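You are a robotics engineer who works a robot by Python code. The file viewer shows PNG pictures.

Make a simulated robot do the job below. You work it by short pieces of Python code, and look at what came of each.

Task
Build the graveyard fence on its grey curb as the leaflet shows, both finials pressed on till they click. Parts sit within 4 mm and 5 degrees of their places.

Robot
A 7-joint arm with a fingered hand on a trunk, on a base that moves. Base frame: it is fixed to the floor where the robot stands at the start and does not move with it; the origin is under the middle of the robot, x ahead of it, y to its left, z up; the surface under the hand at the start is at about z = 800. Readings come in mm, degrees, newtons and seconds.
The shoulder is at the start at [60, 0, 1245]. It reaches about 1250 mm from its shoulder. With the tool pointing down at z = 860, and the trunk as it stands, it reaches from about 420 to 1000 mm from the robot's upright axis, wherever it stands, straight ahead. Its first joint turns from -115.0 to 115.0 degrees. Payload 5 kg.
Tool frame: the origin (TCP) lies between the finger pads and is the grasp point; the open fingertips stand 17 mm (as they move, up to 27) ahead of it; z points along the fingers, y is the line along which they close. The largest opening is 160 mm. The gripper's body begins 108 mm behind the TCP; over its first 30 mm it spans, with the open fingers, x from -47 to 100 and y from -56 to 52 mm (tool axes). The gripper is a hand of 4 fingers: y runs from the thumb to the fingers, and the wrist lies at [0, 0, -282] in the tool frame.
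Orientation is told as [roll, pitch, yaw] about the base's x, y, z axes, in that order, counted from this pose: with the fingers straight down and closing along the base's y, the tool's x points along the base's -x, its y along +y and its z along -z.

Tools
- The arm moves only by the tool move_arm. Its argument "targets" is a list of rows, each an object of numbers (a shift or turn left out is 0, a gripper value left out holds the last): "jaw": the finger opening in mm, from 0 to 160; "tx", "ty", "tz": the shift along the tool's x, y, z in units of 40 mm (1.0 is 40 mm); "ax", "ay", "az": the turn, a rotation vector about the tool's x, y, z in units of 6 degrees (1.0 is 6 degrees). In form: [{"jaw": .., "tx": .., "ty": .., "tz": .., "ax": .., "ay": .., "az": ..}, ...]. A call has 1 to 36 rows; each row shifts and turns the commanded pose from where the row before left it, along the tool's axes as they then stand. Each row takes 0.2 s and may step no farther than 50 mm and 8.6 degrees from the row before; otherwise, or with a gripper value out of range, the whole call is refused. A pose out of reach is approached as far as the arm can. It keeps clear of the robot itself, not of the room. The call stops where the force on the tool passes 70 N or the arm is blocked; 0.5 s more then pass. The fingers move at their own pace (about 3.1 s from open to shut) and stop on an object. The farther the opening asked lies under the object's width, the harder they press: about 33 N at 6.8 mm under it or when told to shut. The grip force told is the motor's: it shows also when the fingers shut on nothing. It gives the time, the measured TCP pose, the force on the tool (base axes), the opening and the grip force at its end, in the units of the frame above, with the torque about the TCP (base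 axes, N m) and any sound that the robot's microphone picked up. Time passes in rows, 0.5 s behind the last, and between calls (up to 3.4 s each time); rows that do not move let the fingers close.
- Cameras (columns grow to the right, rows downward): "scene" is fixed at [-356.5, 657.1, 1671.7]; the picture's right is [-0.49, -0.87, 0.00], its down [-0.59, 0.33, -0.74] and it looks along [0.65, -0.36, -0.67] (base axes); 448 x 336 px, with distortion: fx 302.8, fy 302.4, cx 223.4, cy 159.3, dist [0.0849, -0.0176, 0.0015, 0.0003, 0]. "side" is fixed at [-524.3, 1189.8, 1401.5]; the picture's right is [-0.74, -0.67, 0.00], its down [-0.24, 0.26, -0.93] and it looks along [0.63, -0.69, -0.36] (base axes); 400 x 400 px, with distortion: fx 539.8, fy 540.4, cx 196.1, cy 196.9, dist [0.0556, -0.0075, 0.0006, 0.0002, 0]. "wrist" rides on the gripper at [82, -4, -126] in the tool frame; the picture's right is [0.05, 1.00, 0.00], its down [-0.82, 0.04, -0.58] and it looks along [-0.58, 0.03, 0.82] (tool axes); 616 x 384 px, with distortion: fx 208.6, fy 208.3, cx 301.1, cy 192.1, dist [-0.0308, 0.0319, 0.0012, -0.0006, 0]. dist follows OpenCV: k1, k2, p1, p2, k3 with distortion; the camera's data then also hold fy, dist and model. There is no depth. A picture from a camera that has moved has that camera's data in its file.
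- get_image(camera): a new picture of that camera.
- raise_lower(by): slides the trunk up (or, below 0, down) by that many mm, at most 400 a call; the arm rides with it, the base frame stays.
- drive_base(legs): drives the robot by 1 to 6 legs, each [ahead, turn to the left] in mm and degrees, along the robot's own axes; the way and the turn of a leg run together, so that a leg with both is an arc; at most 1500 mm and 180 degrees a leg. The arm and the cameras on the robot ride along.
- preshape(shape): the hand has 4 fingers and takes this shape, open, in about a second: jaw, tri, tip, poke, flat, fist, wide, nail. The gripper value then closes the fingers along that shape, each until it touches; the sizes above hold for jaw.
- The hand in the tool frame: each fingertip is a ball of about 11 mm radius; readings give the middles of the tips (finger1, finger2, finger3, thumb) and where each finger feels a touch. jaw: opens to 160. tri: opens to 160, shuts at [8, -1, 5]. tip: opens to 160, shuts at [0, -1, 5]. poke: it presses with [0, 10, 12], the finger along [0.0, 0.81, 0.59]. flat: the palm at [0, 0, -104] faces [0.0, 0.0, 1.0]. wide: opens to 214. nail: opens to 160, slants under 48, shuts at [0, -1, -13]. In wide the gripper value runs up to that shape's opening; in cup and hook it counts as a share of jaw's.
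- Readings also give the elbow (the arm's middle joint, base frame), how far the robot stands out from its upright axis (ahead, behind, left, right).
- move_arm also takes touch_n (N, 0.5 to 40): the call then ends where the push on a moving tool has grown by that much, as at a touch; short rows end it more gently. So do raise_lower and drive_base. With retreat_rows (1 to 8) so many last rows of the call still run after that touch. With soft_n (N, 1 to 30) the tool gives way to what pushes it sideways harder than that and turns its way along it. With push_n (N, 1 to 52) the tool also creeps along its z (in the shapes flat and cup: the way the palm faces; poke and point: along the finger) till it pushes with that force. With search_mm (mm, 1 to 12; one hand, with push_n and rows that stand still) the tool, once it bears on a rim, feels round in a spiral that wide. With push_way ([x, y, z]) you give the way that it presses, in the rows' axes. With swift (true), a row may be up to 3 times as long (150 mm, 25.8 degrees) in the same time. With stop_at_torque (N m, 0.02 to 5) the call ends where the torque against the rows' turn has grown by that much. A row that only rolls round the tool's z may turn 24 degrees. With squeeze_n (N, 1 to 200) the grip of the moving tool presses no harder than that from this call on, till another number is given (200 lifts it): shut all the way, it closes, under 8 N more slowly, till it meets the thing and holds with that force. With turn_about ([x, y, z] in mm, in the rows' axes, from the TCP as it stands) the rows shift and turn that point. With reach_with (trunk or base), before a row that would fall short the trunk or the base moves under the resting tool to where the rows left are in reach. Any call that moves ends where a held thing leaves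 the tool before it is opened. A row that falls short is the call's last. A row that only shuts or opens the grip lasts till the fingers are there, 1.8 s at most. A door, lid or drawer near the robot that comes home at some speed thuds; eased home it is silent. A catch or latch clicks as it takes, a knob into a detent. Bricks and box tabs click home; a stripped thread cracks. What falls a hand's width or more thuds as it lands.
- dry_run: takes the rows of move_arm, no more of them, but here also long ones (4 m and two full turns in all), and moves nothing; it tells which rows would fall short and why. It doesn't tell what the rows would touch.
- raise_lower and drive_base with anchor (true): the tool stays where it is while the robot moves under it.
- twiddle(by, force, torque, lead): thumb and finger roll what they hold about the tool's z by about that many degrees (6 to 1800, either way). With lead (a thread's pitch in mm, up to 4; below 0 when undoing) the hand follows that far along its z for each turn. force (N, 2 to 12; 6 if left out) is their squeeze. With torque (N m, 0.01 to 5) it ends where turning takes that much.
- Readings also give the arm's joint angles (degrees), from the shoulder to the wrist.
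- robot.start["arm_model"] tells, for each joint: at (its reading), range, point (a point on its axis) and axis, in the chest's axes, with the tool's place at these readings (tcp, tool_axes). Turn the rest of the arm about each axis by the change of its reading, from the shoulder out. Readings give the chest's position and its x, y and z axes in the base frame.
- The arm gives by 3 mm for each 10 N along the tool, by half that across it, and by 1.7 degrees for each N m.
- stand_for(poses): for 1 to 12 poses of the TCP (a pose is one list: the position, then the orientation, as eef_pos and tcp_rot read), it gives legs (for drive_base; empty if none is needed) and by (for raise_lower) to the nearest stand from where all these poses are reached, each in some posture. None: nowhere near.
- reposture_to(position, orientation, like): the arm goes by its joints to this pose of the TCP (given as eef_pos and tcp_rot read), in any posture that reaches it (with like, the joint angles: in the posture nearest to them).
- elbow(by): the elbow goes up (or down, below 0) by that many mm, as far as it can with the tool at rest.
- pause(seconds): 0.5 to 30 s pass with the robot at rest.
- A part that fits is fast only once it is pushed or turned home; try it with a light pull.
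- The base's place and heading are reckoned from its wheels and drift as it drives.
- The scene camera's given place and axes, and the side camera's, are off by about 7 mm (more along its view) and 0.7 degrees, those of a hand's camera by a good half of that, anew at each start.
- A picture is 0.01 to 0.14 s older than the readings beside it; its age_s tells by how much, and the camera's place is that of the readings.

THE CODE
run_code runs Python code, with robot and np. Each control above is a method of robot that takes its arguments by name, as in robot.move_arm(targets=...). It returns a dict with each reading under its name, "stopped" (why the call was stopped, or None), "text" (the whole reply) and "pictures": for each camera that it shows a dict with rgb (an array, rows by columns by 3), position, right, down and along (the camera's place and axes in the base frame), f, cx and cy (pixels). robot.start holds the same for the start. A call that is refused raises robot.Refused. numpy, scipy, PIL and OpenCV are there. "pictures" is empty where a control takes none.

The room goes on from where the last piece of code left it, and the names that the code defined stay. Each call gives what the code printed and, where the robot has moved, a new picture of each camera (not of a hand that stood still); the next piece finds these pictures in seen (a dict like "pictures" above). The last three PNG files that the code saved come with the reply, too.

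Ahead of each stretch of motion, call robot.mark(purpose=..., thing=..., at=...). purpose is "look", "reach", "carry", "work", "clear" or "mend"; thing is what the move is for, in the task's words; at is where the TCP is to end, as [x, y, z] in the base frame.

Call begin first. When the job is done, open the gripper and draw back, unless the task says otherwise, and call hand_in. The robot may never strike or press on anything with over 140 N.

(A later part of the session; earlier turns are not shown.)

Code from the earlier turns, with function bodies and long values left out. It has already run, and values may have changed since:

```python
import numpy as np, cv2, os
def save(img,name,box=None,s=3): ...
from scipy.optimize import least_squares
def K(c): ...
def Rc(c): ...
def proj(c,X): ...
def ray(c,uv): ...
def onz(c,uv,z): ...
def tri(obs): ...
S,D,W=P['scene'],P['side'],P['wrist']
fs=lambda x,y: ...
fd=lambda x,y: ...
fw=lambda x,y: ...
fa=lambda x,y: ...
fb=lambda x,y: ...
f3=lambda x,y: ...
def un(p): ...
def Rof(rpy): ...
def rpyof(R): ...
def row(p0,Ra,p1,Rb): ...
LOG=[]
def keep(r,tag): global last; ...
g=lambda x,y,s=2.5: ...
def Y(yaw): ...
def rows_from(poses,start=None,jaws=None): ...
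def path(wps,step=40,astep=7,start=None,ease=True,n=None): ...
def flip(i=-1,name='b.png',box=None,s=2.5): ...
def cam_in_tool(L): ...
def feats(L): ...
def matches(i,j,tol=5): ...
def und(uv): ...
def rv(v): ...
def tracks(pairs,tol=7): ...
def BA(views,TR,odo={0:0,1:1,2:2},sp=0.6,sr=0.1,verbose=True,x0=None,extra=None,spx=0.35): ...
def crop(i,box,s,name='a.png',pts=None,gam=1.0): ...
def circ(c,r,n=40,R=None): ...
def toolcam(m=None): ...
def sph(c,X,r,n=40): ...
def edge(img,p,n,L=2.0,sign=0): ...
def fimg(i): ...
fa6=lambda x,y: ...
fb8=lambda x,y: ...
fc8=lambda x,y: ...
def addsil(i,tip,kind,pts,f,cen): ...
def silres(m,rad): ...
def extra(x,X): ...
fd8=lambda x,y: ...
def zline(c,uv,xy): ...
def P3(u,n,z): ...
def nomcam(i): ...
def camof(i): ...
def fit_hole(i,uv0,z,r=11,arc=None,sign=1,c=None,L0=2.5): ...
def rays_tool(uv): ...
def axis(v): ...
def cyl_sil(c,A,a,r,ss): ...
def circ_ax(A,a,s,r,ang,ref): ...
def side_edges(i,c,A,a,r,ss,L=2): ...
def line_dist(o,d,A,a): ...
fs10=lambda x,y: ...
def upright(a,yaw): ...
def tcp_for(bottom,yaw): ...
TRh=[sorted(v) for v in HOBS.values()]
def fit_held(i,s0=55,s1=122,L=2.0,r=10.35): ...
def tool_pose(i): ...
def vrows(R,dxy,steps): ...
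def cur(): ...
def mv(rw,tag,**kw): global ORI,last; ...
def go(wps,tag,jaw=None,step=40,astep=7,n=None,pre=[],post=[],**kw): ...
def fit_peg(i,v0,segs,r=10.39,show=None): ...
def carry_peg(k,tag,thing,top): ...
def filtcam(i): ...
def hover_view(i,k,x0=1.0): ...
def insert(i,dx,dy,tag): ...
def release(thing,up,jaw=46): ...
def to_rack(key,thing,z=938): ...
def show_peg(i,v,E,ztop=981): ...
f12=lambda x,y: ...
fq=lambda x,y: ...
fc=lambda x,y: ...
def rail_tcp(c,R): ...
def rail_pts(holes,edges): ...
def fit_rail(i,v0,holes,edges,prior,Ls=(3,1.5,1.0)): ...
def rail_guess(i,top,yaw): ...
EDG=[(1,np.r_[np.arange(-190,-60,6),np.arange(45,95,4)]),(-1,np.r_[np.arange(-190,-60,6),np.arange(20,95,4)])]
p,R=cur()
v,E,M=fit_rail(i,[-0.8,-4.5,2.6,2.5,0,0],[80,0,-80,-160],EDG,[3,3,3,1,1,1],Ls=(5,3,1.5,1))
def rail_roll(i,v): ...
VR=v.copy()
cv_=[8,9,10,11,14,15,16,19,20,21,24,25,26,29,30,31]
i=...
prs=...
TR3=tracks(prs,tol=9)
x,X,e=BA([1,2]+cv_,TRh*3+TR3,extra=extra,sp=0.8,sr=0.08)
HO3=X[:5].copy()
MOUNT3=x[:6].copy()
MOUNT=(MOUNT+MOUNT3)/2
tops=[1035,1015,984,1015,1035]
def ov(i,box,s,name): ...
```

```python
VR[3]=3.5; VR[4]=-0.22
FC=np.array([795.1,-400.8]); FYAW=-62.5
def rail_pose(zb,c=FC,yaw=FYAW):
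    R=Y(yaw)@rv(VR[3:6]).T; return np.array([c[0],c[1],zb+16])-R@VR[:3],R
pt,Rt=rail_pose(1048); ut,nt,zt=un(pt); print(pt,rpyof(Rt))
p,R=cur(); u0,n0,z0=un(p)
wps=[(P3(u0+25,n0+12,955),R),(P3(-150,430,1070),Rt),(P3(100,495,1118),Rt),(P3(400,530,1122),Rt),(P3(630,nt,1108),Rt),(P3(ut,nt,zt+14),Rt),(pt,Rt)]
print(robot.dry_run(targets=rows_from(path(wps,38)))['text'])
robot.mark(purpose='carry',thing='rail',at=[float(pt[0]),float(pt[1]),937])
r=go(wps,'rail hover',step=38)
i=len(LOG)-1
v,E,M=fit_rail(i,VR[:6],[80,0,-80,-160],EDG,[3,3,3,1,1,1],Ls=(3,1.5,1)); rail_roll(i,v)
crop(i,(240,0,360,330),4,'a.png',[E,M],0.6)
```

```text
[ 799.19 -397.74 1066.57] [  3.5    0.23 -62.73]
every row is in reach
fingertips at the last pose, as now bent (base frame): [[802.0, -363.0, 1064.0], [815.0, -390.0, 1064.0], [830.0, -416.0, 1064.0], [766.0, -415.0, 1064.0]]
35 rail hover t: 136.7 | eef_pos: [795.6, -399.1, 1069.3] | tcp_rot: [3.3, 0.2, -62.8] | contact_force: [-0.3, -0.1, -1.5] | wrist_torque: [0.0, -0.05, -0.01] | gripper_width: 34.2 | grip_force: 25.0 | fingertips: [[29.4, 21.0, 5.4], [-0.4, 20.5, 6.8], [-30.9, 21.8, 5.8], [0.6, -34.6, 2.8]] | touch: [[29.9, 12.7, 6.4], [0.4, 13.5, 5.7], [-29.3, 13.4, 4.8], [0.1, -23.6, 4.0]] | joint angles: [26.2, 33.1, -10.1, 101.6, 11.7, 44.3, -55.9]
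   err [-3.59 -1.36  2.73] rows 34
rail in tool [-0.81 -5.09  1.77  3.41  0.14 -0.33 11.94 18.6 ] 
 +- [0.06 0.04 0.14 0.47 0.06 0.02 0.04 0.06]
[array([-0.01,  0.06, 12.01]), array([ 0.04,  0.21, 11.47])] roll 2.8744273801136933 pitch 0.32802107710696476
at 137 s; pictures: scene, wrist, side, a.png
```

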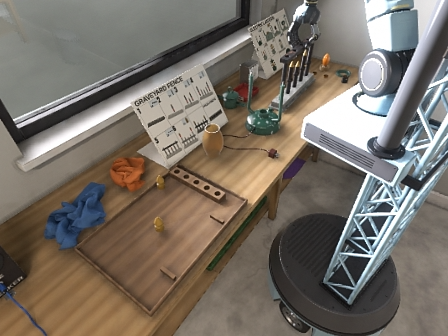

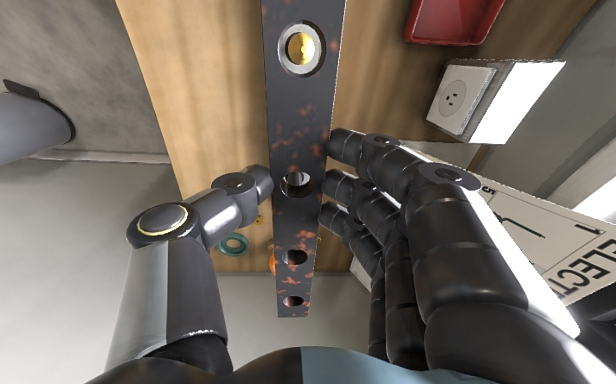

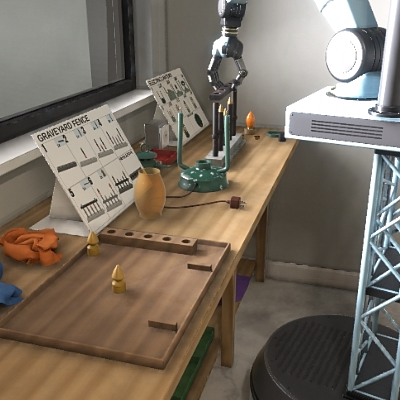

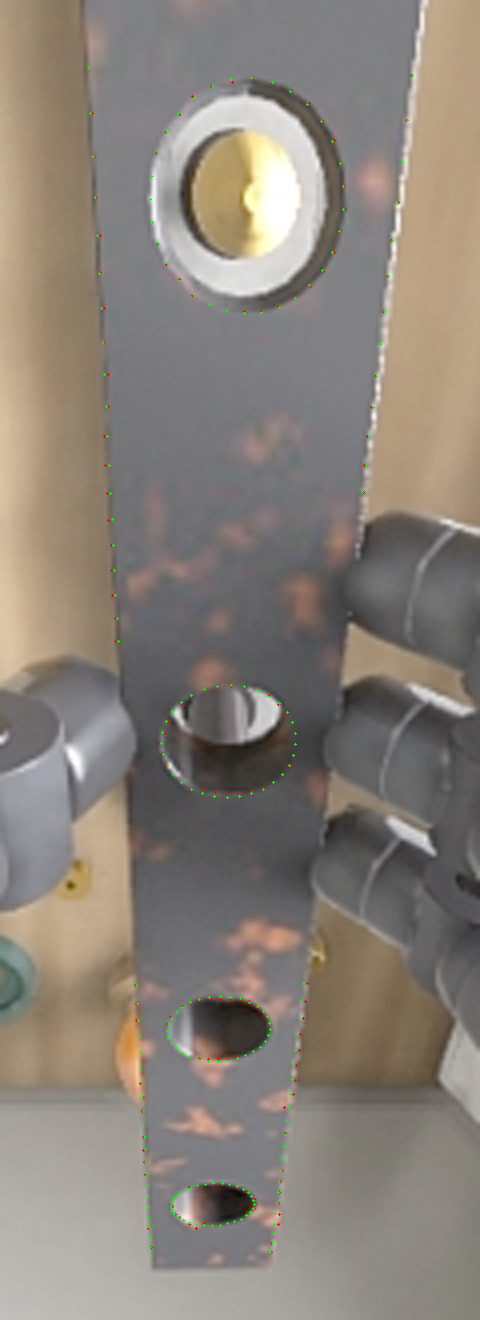

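```python
VR2=(v+VR)/2; VR2[[0,1,5]]=v[[0,1,5]]; VR2[3]=3.3
LOG[35]['R']=LOG[35]['Rf']
TR4=tracks(prs+[(35,11),(35,16),(35,21),(35,8),(35,31),(35,9)],tol=9); print(sum(any(i==35 for i,_ in t) for t in TR4))
x,X,e=BA([1,2]+cv_+[35],TRh*3+TR4,extra=extra,sp=0.8,sr=0.08,verbose=False); print(x[:6],x[-6:])
HO4=X[:5].copy()
p,R=tool_pose(35); print('tool by picture',p,rpyof(R),'by readings',LOG[35]['p'],rpyof(LOG[35]['Rf']))
Rv=R@rv(VR2[3:6]); c0=p+R@VR2[:3]
for k in range(5):
    h=c0+Rv@[160-80*k,0,16]; print(k,'hole bottom z',h[2].round(1),'upright - hole (rail axes)',(Rv.T@(np.r_[HO4[k][:2],h[2]]-h))[:2])
C35=LOG[35]['c']
crop(35,(270,15,335,85),12,'a.png',[proj(C35,circ([*HO4[1][:2],1015],2.2,24)),proj(C35,circ([*HO4[1][:2],986],10.4,24)),proj(C35,circ([*HO4[1][:2],919],14,24))],0.8)
crop(35,(275,165,320,205),16,'b.png',[np.vstack([proj(C35,s_) for s_ in cyl_sil(C35,np.r_[HO4[3][:2],838],np.array([0,0,1.]),10.4,np.arange(0,100,2))])],0.8)
```

```text
114
[-1.65 -1.2   3.89 -0.23  0.47  0.1 ] [ 1.07 -0.35 -0.55 -0.    0.07 -0.09]
tool by picture [ 796.58 -399.56 1068.67] [  3.43   0.29 -62.73] by readings [ 795.6 -399.1 1069.3] [  3.4    0.21 -62.76]
0 hole bottom z 1051.0 upright - hole (rail axes) [0.36 3.83]
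1 hole bottom z 1050.7 upright - hole (rail axes) [0.51 3.7 ]
2 hole bottom z 1050.4 upright - hole (rail axes) [0.47 3.56]
3 hole bottom z 1050.0 upright - hole (rail axes) [0.22 3.62]
4 hole bottom z 1049.7 upright - hole (rail axes) [-0.18  3.45]
at 137 s; pictures: a.png, b.png
```

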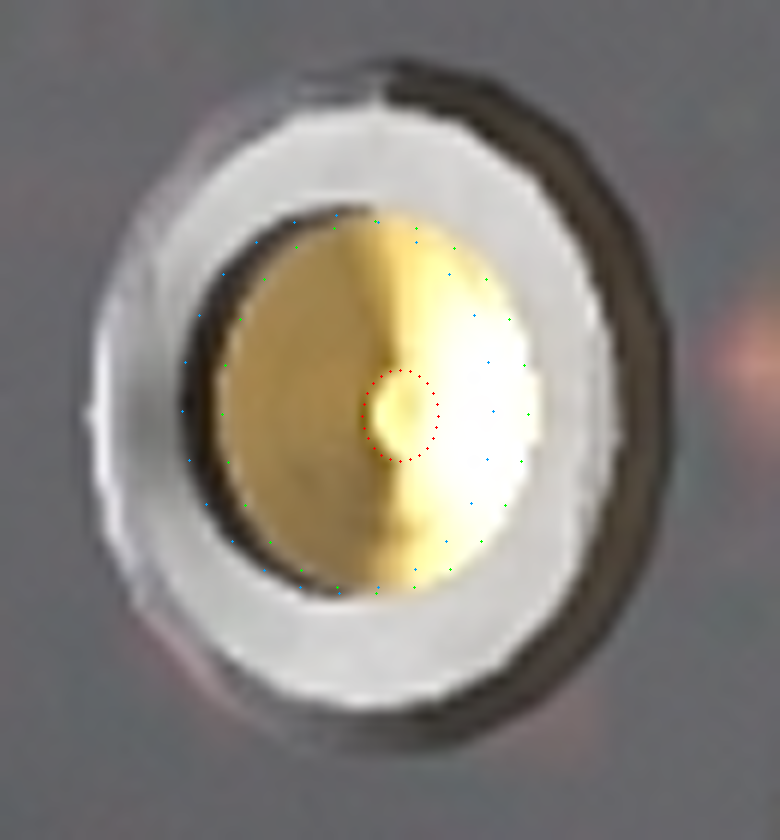

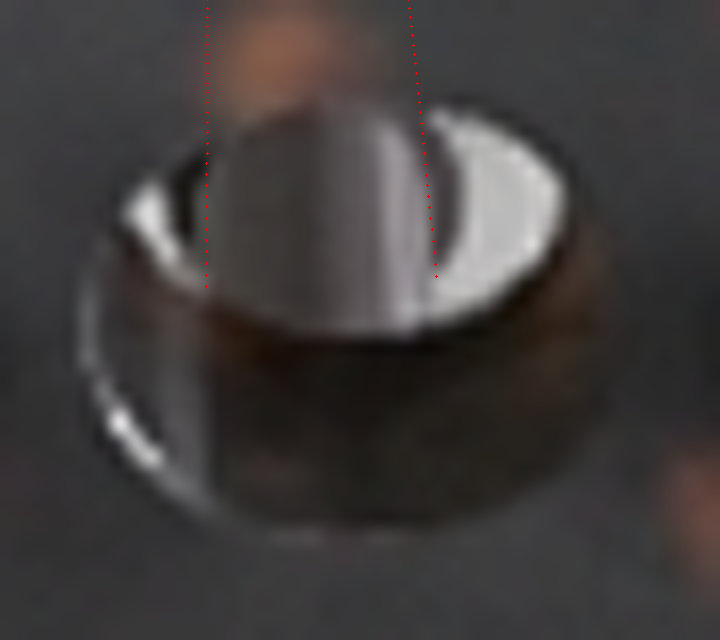

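```python
d=Rv@[0.4,3.3,0]
R=LOG[35]['Rf']
steps=[3,3,3,2,2,2,2,2,2,2,3]+[10]*9+[5,3,2,2,2,2,2,2,2,2]
print(1050.4-np.cumsum(steps))
r=mv(vrows(R,d[:2],steps),'rail down',touch_n=5)
i=len(LOG)-1; print('rail bottom z',r['eef_pos'][2]-18.3)
crop(i,(200,0,400,345),3,'a.png',None,0.7)
crop(r['pictures']['side']['rgb'],(185,70,275,180),9,'b.png',None,0.7) if 'side' in r['pictures'] else 0
```

```text
[1047.4 1044.4 1041.4 1039.4 1037.4 1035.4 1033.4 1031.4 1029.4 1027.4 1024.4 1014.4 1004.4  994.4  984.4  974.4  964.4  954.4  944.4  934.4  929.4
  926.4  924.4  922.4  920.4  918.4  916.4  914.4  912.4  910.4]
36 rail down t: 144.2 | eef_pos: [799.3, -396.0, 940.6] | tcp_rot: [3.3, 0.0, -62.8] | contact_force: [-0.4, -0.1, 2.7] | wrist_torque: [-0.11, -0.01, 0.03] | gripper_width: 34.1 | grip_force: 24.8 | fingertips: [[29.4, 21.0, 5.4], [-0.4, 20.5, 6.8], [-29.8, 21.4, 6.0], [0.6, -34.6, 2.8]] | touch: [[30.1, 13.7, 6.0], [-0.3, 13.4, 4.5], [-29.5, 13.8, 6.7], [-0.4, -24.3, 3.5]] | joint angles: [27.4, 43.5, -8.1, 102.6, 14.8, 32.8, -58.6] | stopped in row 26: the force on the tool changed by as much as was asked; the commanded pose now lies on the row's line, as far along as the tool got
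rail bottom z 922.3000000000001
at 144 s; pictures: scene, wrist, side, a.png
```

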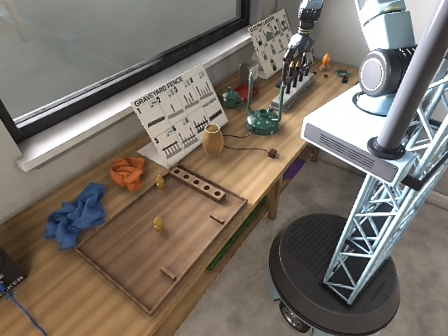

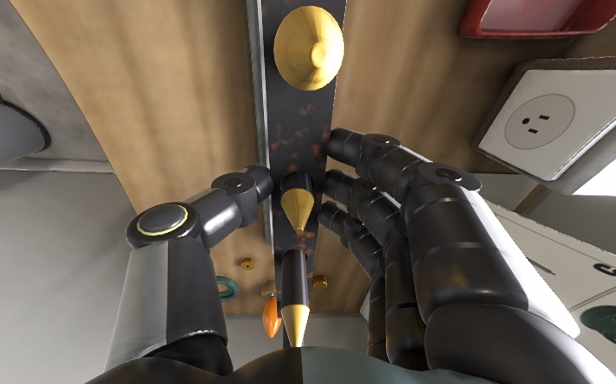

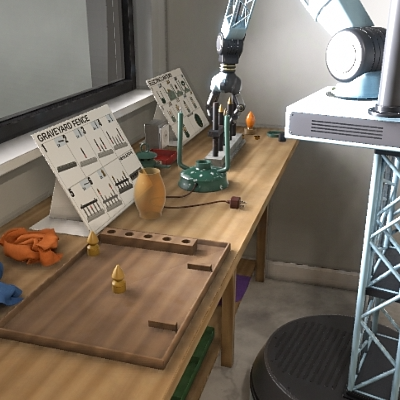

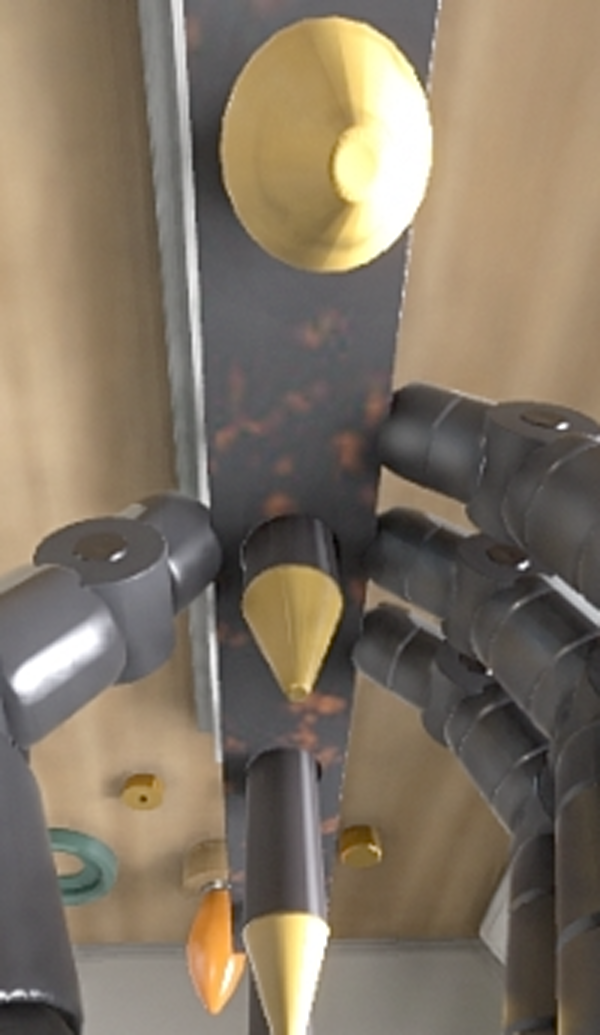

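```python
r=release('rail',125,jaw=56)
crop(33,(440,115,565,205),9,'a.png',None,0.7)
crop(12,(425,165,490,225),14,'b.png',None,0.7)
crop(seen['side']['rgb'],(100,255,140,300),22,'c.png',None,0.8)
```

```text
37 let go t: 147.1 | eef_pos: [797.9, -397.1, 1065.4] | tcp_rot: [3.4, 0.0, -62.8] | contact_force: [-1.1, -0.4, 0.2] | wrist_torque: [0.02, -0.02, -0.02] | gripper_width: 55.7 | grip_force: 0.1 | fingertips: [[29.7, 38.4, 7.1], [-0.2, 38.1, 6.7], [-29.6, 37.6, 7.2], [0.1, -41.1, 3.7]] | joint angles: [26.0, 33.4, -10.1, 101.5, 11.7, 43.8, -55.7]
   err [-1.4 -1.1 -0.2] rows 6
at 147 s; pictures: scene, wrist, side, a.png, b.png, c.png
```

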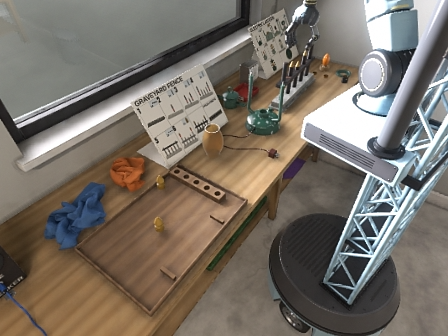

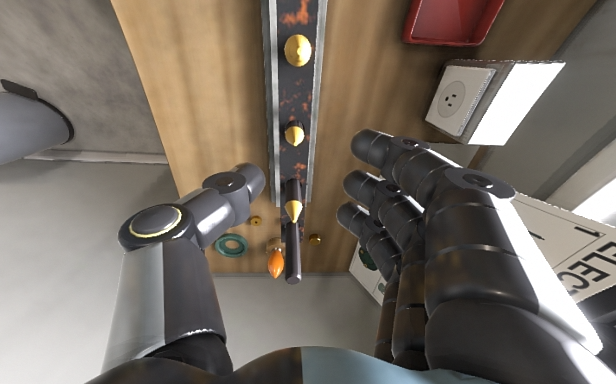

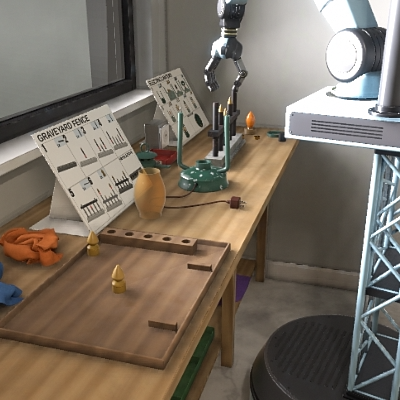

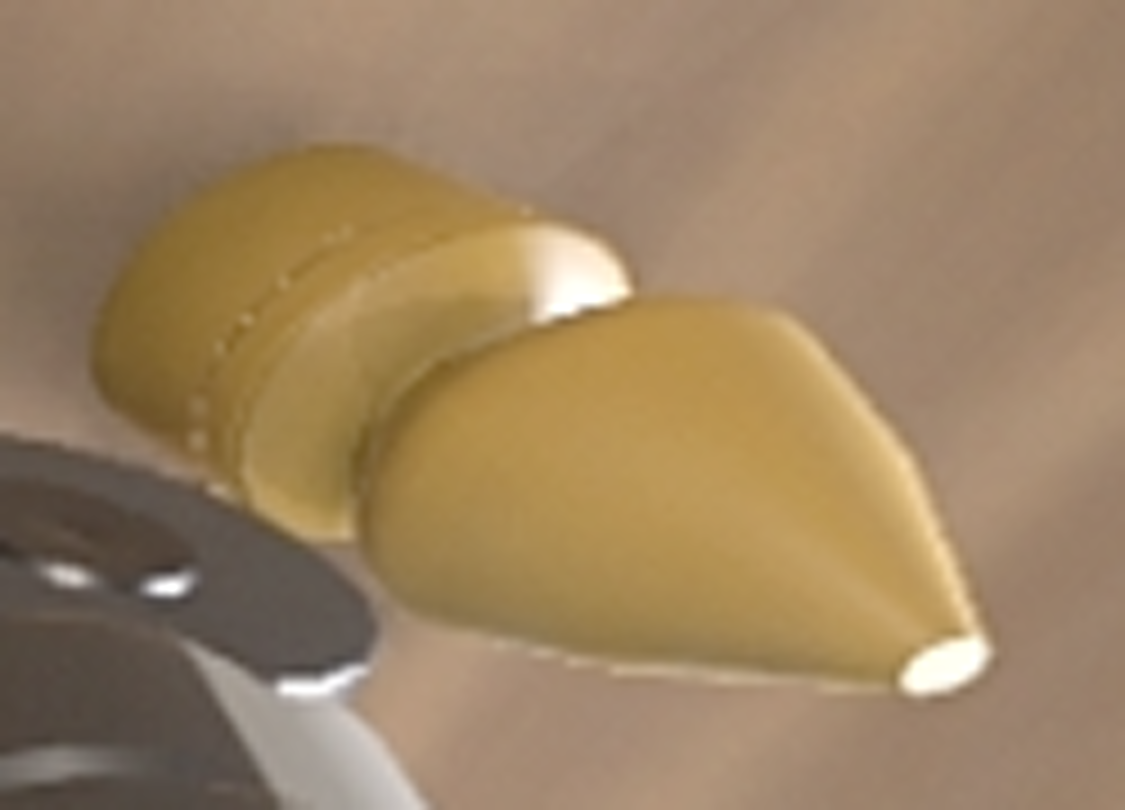

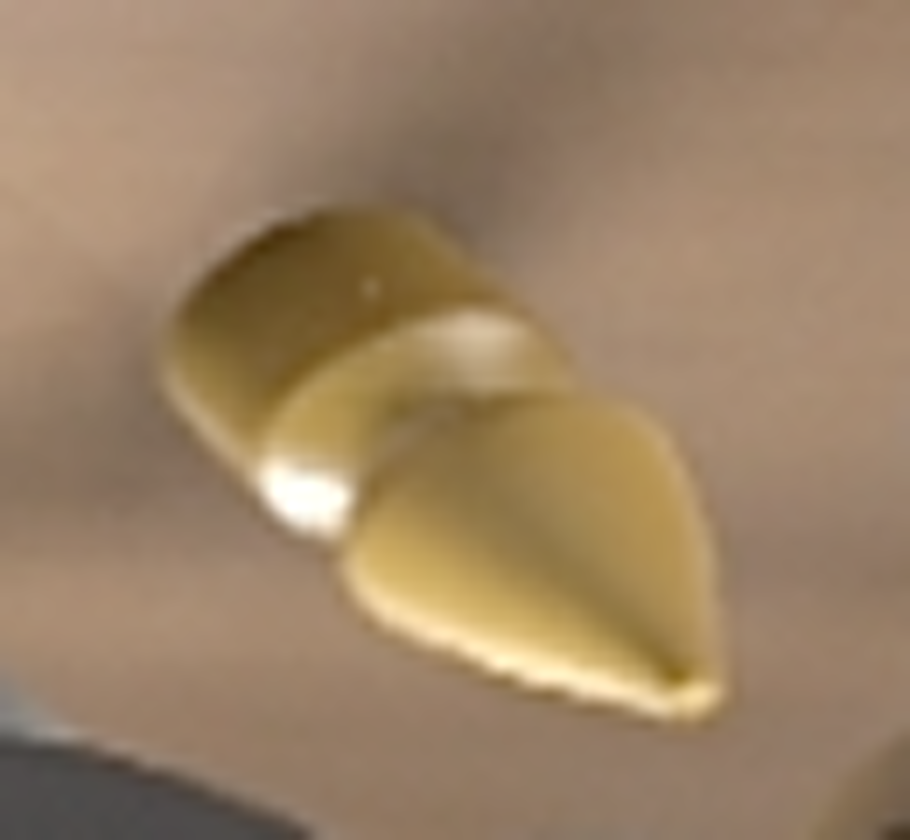

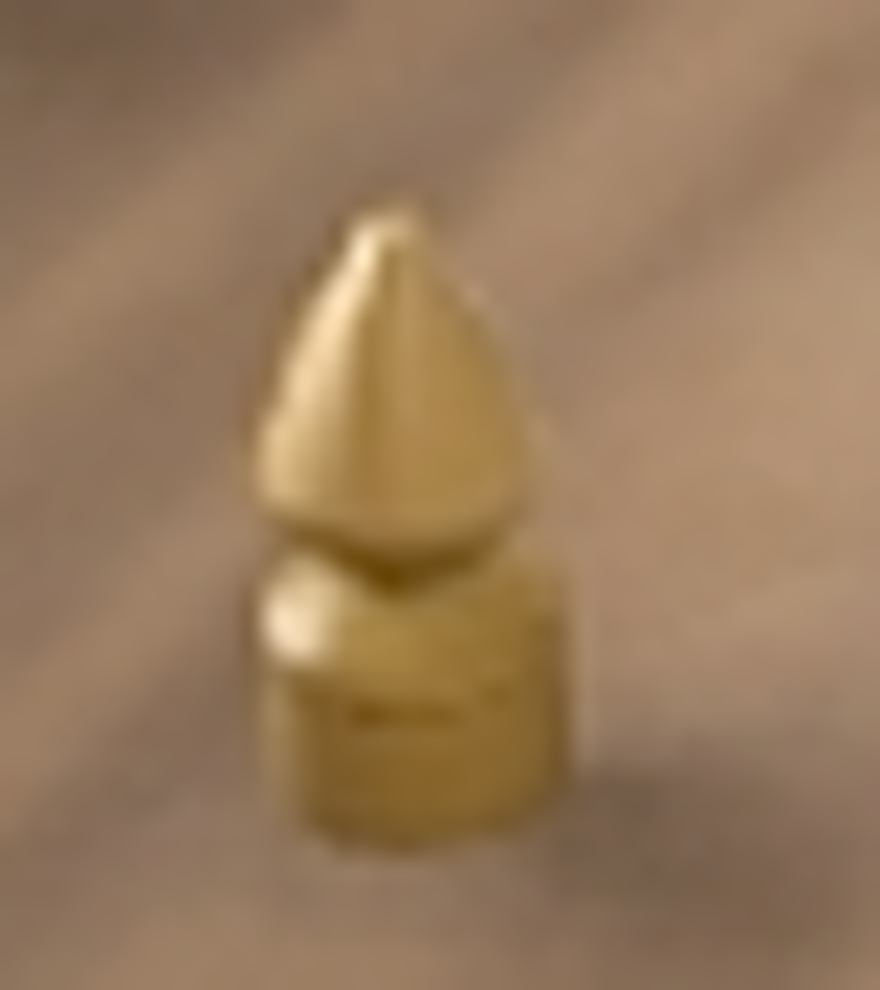

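```python
mk=lambda x0,y0,s:(lambda x,y:(x0+(x+.5)/s-.5,y0+(y+.5)/s-.5))
f33=mk(440,115,9); f12b=mk(425,165,14); f22=mk(450,90,10); f27=mk(330,105,10)
C33=nomcam(33); C32=filtcam(32)
o=[(C33,f33(945,666)),(LOG[12]['c'],f12b(700,698)),(LOG[22]['c'],f22(760,462)),(C32,g(335,558)),(LOG[6]['c'],g(55,797))]
F2,e_=tri(o); print(F2,un(F2),e_)
o=[(LOG[27]['c'],f27(470,538)),(LOG[12]['c'],fq(582,1094)),(LOG[3]['c'],g(615,597)),(LOG[0]['c'],fw(307,832))]
F1,e_=tri(o); print(F1,un(F1),e_)
prof=[(0,14.5),(16,14.5),(21,14.5),(36,13.3),(64,2.2)]
def fin_ov(c,F,z0,prof): return [proj(c,circ([F[0],F[1],z0+h],r_,36)) for h,r_ in prof]
crop(33,(440,115,565,205),9,'a.png',fin_ov(C33,F2,806,prof),0.7)
crop(12,(425,165,490,225),14,'b.png',fin_ov(LOG[12]['c'],F2,806,prof),0.7)
crop(27,(330,105,410,185),10,'c.png',fin_ov(LOG[27]['c'],F1,806,prof),0.7)
```

```text
[280.02 554.88 864.81] [-375.96  494.93  864.81] [array([1.3, 0.1]), array([-0.4, -0.1]), array([ 0.2, -0.4]), array([ 0.6, -0.1]), array([ 0. , -0.4])]
[460.41 486.74 863.57] [-235.65  627.18  863.57] [array([-0.2, -1.3]), array([-0.8, -0.5]), array([1.1, 1.9]), array([-0.5, -1.1])]
at 147 s; pictures: a.png, b.png, c.png
```

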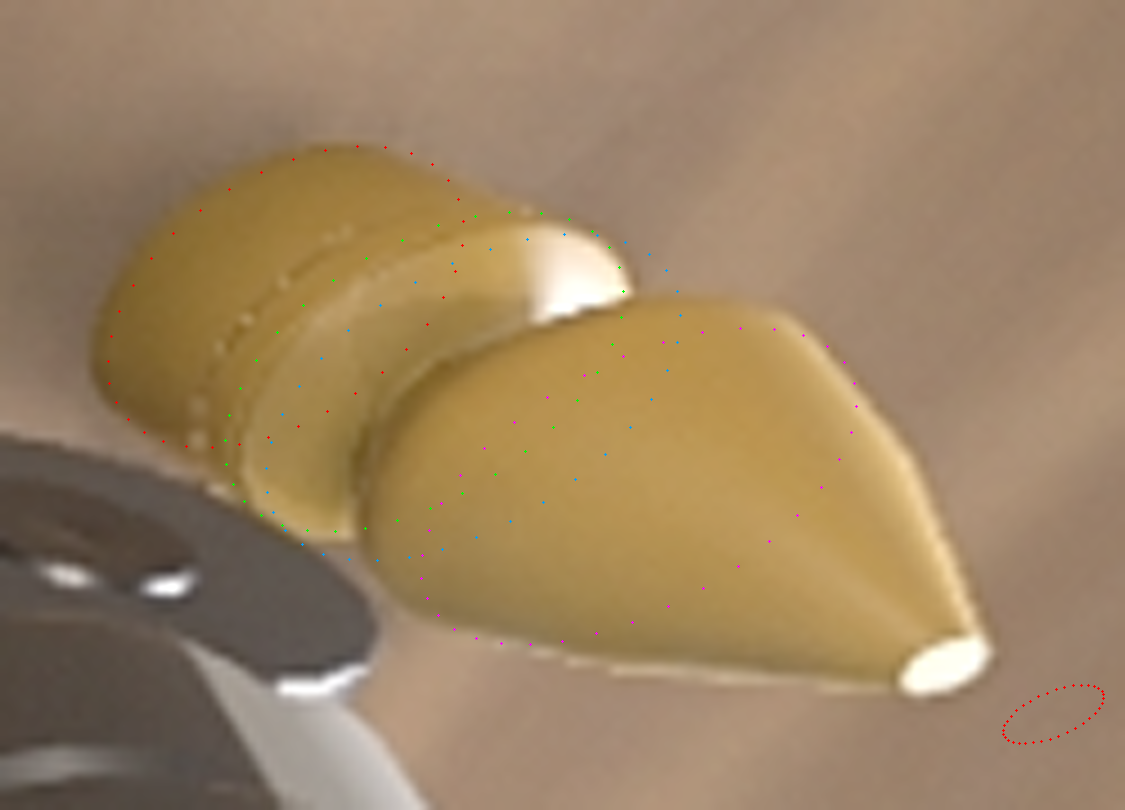

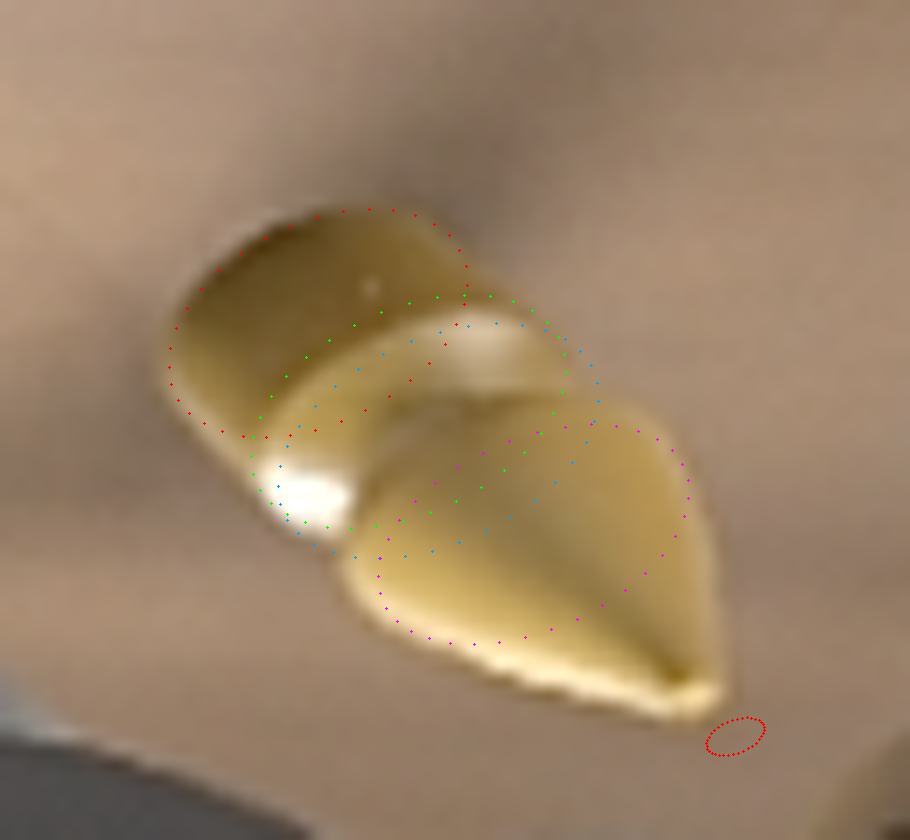

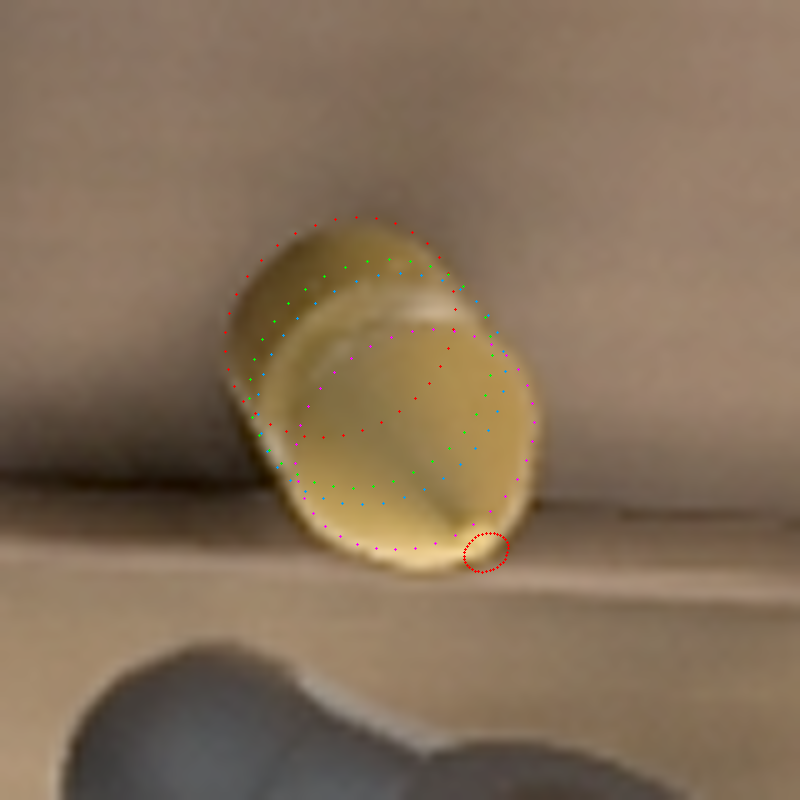

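```python
Rg=Rof([3.4,0,-63]); PIN=np.array([0,-1.5,4.7])
tg=np.array([F2[0],F2[1],830.5])-Rg@PIN; ut,nt,zt=un(tg)
robot.mark(purpose='reach',thing='first finial',at=tg.tolist())
r=robot.preshape(shape='tip'); last=r
p,R=cur(); u0,n0,z0=un(p)
wps=[(P3(u0-110,n0-3,1100),Rg),(P3(340,525,1125),Rg),(P3(40,505,1080),Rg),(P3(-270,nt,985),Rg),(P3(ut,nt,zt+62),Rg),(tg,Rg)]
t=robot.dry_run(targets=rows_from(path(wps,42)))['text']; print(t); assert t.startswith('every')
r=go(wps,'at fin2',jaw=52,step=42)
i=len(LOG)-1
C=filtcam(i)
prof=[(0,14.5),(19.5,14.5),(33.5,13.5),(60.3,2.2)]
crop(i,(240,130,370,250),8,'a.png',fin_ov(C,F2,804.5,prof),0.7)
```

```text
every row is in reach
fingertips at the last pose, as now bent (base frame): [[373.0, 636.0, 853.0], [362.0, 596.0, 835.0], [399.0, 581.0, 852.0], [203.0, 515.0, 826.0]]
38 at fin2 t: 154.7 | eef_pos: [283.3, 554.5, 838.7] | tcp_rot: [3.4, 0.0, -62.8] | contact_force: [-0.1, -0.4, 0.5] | wrist_torque: [0.0, 0.02, 0.01] | gripper_width: 51.9 | grip_force: 0.0 | fingertips: [[30.4, 125.0, -14.7], [0.0, 36.5, 7.5], [-30.4, 123.5, -14.7], [0.5, -38.8, 4.1]] | joint angles: [-66.0, 57.5, 1.3, 88.2, -7.0, 32.5, 59.5]
   err [ 2.19 -0.93  3.42] rows 31
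at 155 s; pictures: scene, wrist, side, a.png
```

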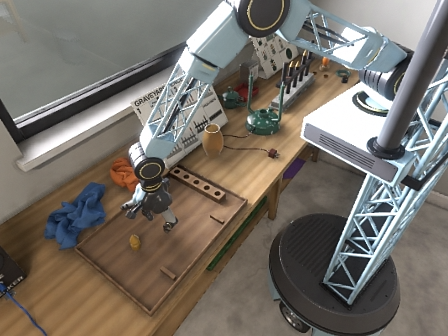

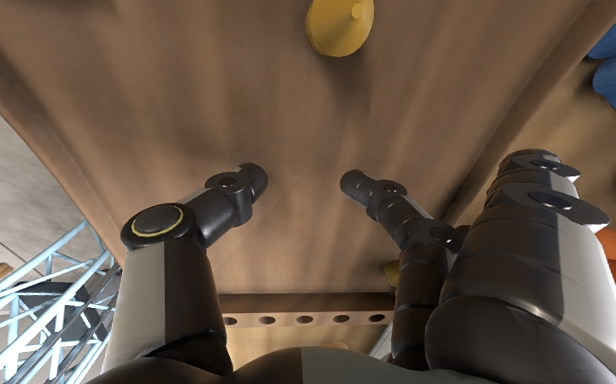

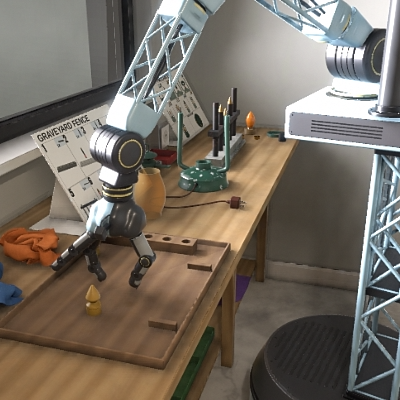

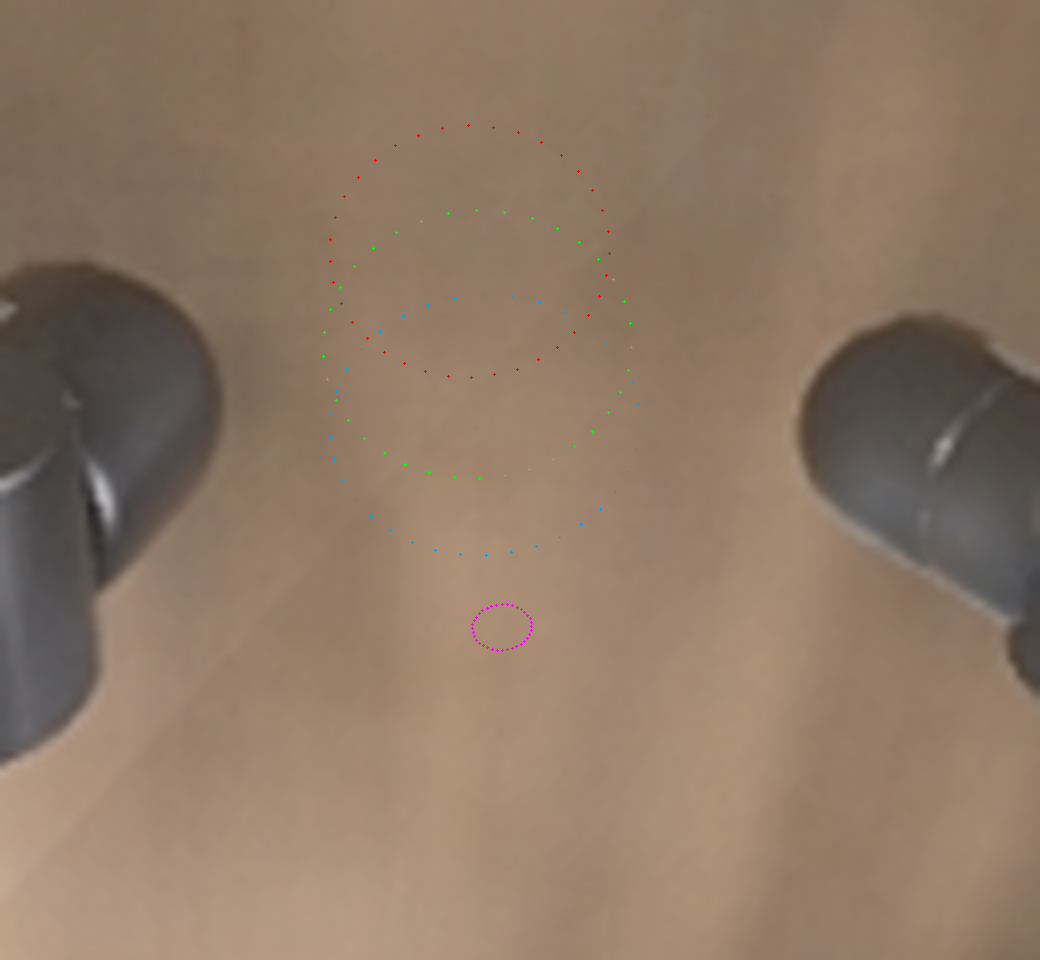

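```python
print(LOG[38]['r']['text'])
a=LOG[37]['pics']; b=LOG[38]['pics']
im=np.hstack([a['side']['rgb'][60:390,0:280],b['side']['rgb'][60:390,0:280]]); save(im,'a.png',None,2.8)
im=np.hstack([a['scene']['rgb'][30:330,30:340],b['scene']['rgb'][30:330,30:340]]); save(im,'b.png',None,2.6)
C=filtcam(38)
F2n=onz(C,(357,11),864.8); print(F2n,un(F2n),LOG[38]['Rf'].T@(F2n-LOG[38]['p']))
crop(38,(290,0,390,75),10,'c.png',fin_ov(C,F2n,804.5,prof),0.7)
```

```text
t: 154.7
eef_pos: [283.3, 554.5, 838.7]
tcp_rot: [3.4, 0.0, -62.8]
contact_force: [-0.1, -0.4, 0.5]
wrist_torque: [0.0, 0.02, 0.01]
gripper_width: 51.9
grip_force: 0.0
shape: tip
fingertips: [[30.4, 125.0, -14.7], [0.0, 36.5, 7.5], [-30.4, 123.5, -14.7], [0.5, -38.8, 4.1]]
joint angles: [-66.0, 57.5, 1.3, 88.2, -7.0, 32.5, 59.5]
elbow: [228.6, 253.7, 1475.3]
joints allow a turn about the tool's z of: [160.0, -270.0]
trunk travel left (down, up): [-600.0, 390.0]
robot x, y, heading: [95.7, -199.0, 14.1]
stands out: [509.0, 310.0, 788.0, 350.0]
chest position: [95.7, -198.6, 1244.5]
chest axes: [[0.9695, 0.2449, 0.0], [-0.2449, 0.9695, -0.0004], [-0.0001, 0.0004, 1.0]]
Traceback (most recent call last):
  File "code56", line 4, in <module>
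    im=np.hstack([a['side']['rgb'][60:390,0:280],b['side']['rgb'][60:390,0:280]]); save(im,'a.png',None,2.8)
                  ~^^^^^^^^
KeyError: 'side'
at 155 s; pictures: none, as the robot has not moved
```

```python
im=np.hstack([D['rgb'][60:390,0:280],seen['side']['rgb'][60:390,0:280]]); save(im,'a.png',None,2.8)
im=np.hstack([S['rgb'][30:330,30:340],seen['scene']['rgb'][30:330,30:340]]); save(im,'b.png',None,2.6)
C=filtcam(38)
F2n=onz(C,(357,11),864.8); print(F2n,un(F2n),LOG[38]['Rf'].T@(F2n-LOG[38]['p']))
crop(38,(290,0,390,75),10,'c.png',fin_ov(C,F2n,804.5,prof),0.7)
```

```text
[252.39 641.8  864.8 ] [-466.21  508.19  864.8 ] [ 91.81  13.68 -25.33]
at 155 s; pictures: a.png, b.png, c.png
```

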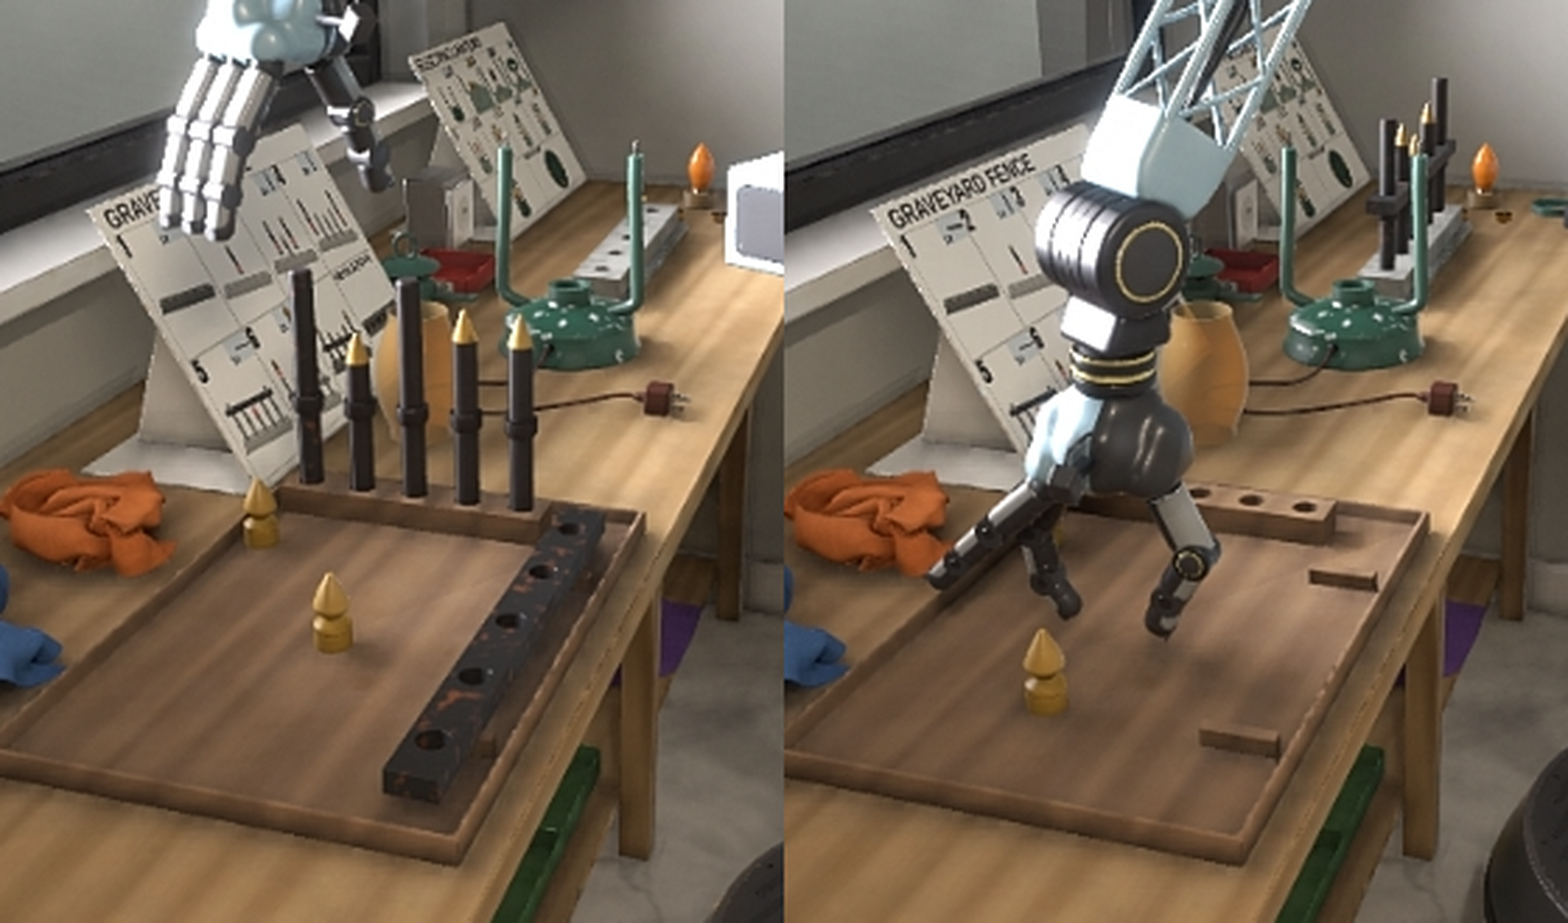

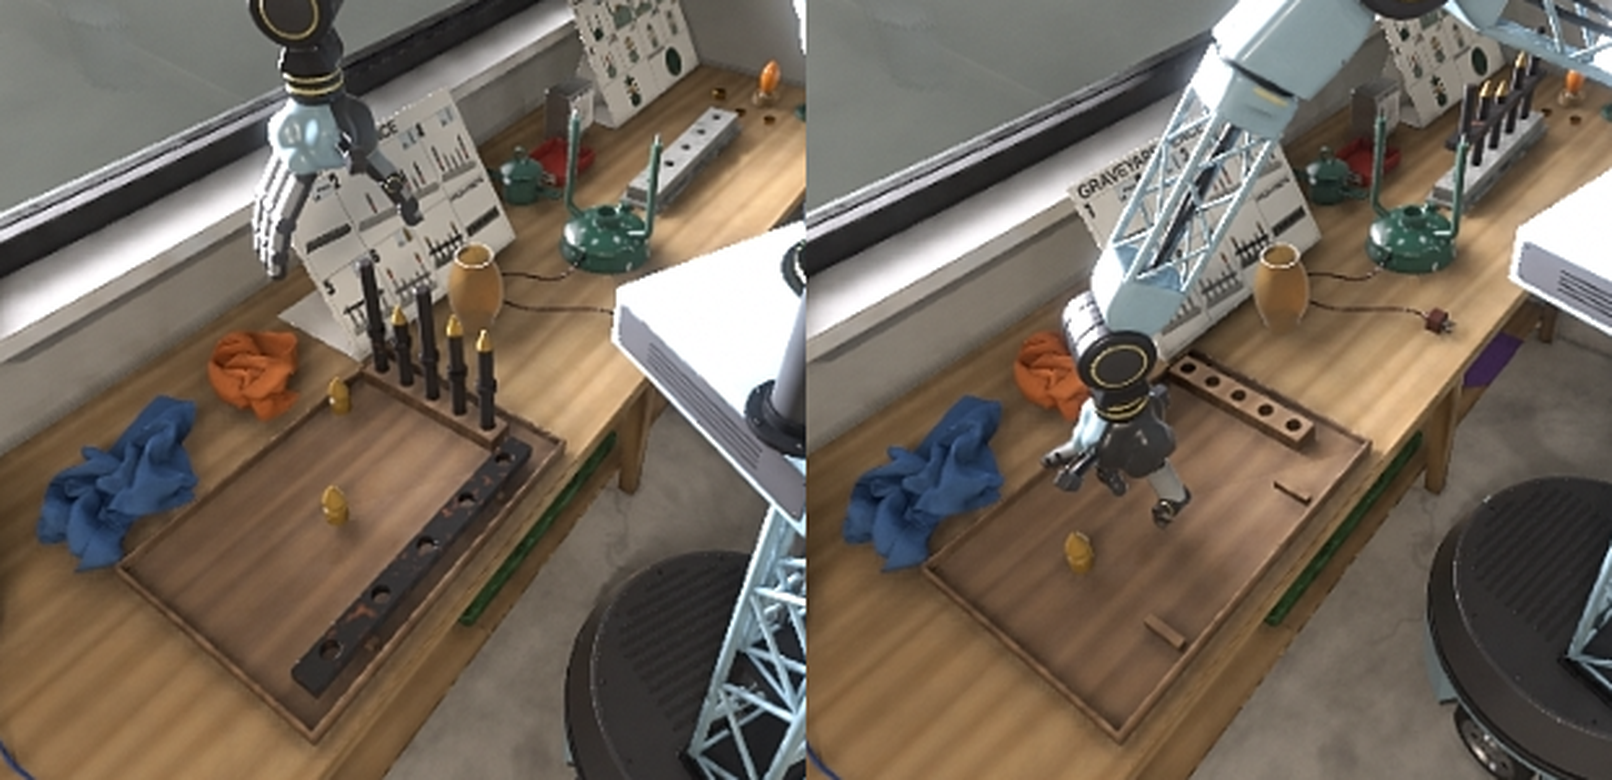

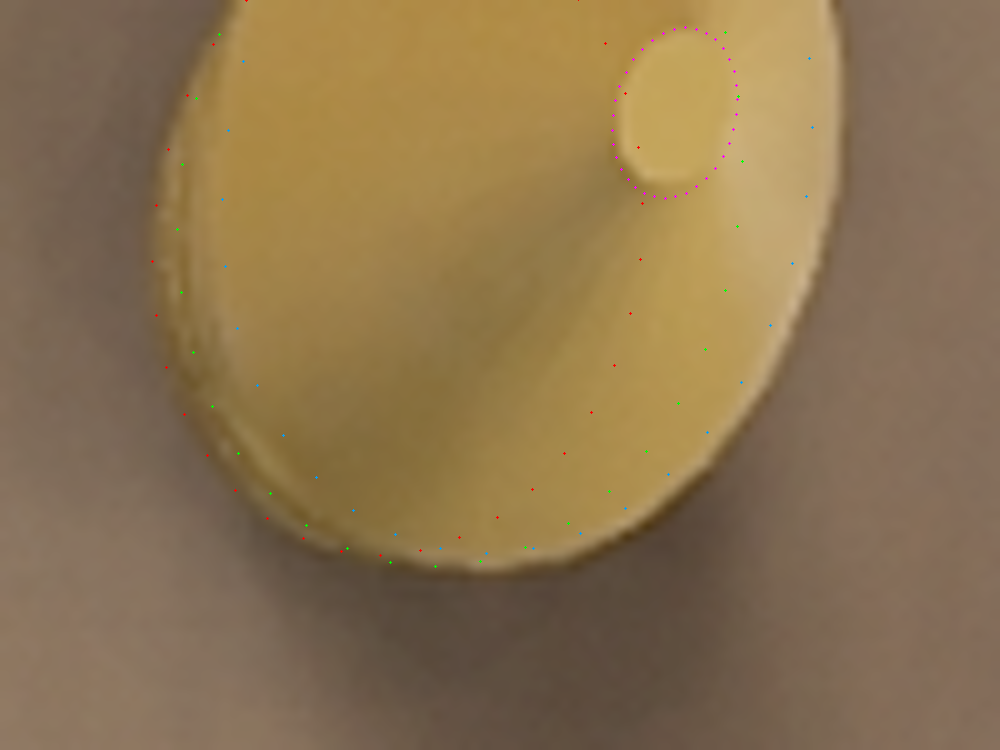

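```python
p,R=cur()
tg=np.array([F2n[0],F2n[1],830.5])-Rg@PIN
robot.mark(purpose='mend',thing='first finial (found 90 mm from where it stood)',at=tg.tolist())
r=go([(tg-Rg@[45,0,0]+[0,0,2],Rg),(tg,Rg)],'at fin2 again',step=28)
i=len(LOG)-1
C=filtcam(i)
prof=[(0,14.5),(19.5,14.5),(33,14.3),(60.3,2.1)]
crop(i,(240,130,370,250),8,'a.png',fin_ov(C,F2n,804.5,prof),0.7)
```

```text
39 at fin2 again t: 156.4 | eef_pos: [253.4, 644.3, 834.7] | tcp_rot: [3.3, -0.2, -63.3] | contact_force: [-0.5, 0.1, 0.4] | wrist_torque: [-0.01, 0.05, -0.01] | gripper_width: 51.9 | grip_force: 0.0 | fingertips: [[30.4, 125.0, -14.7], [0.0, 36.5, 7.5], [-30.4, 123.5, -14.7], [0.5, -38.8, 4.1]] | joint angles: [-69.2, 65.2, 1.4, 70.4, -6.0, 42.8, 61.4]
   err [-0.07  1.94 -0.58] rows 6
at 156 s; pictures: scene, wrist, side, a.png
```

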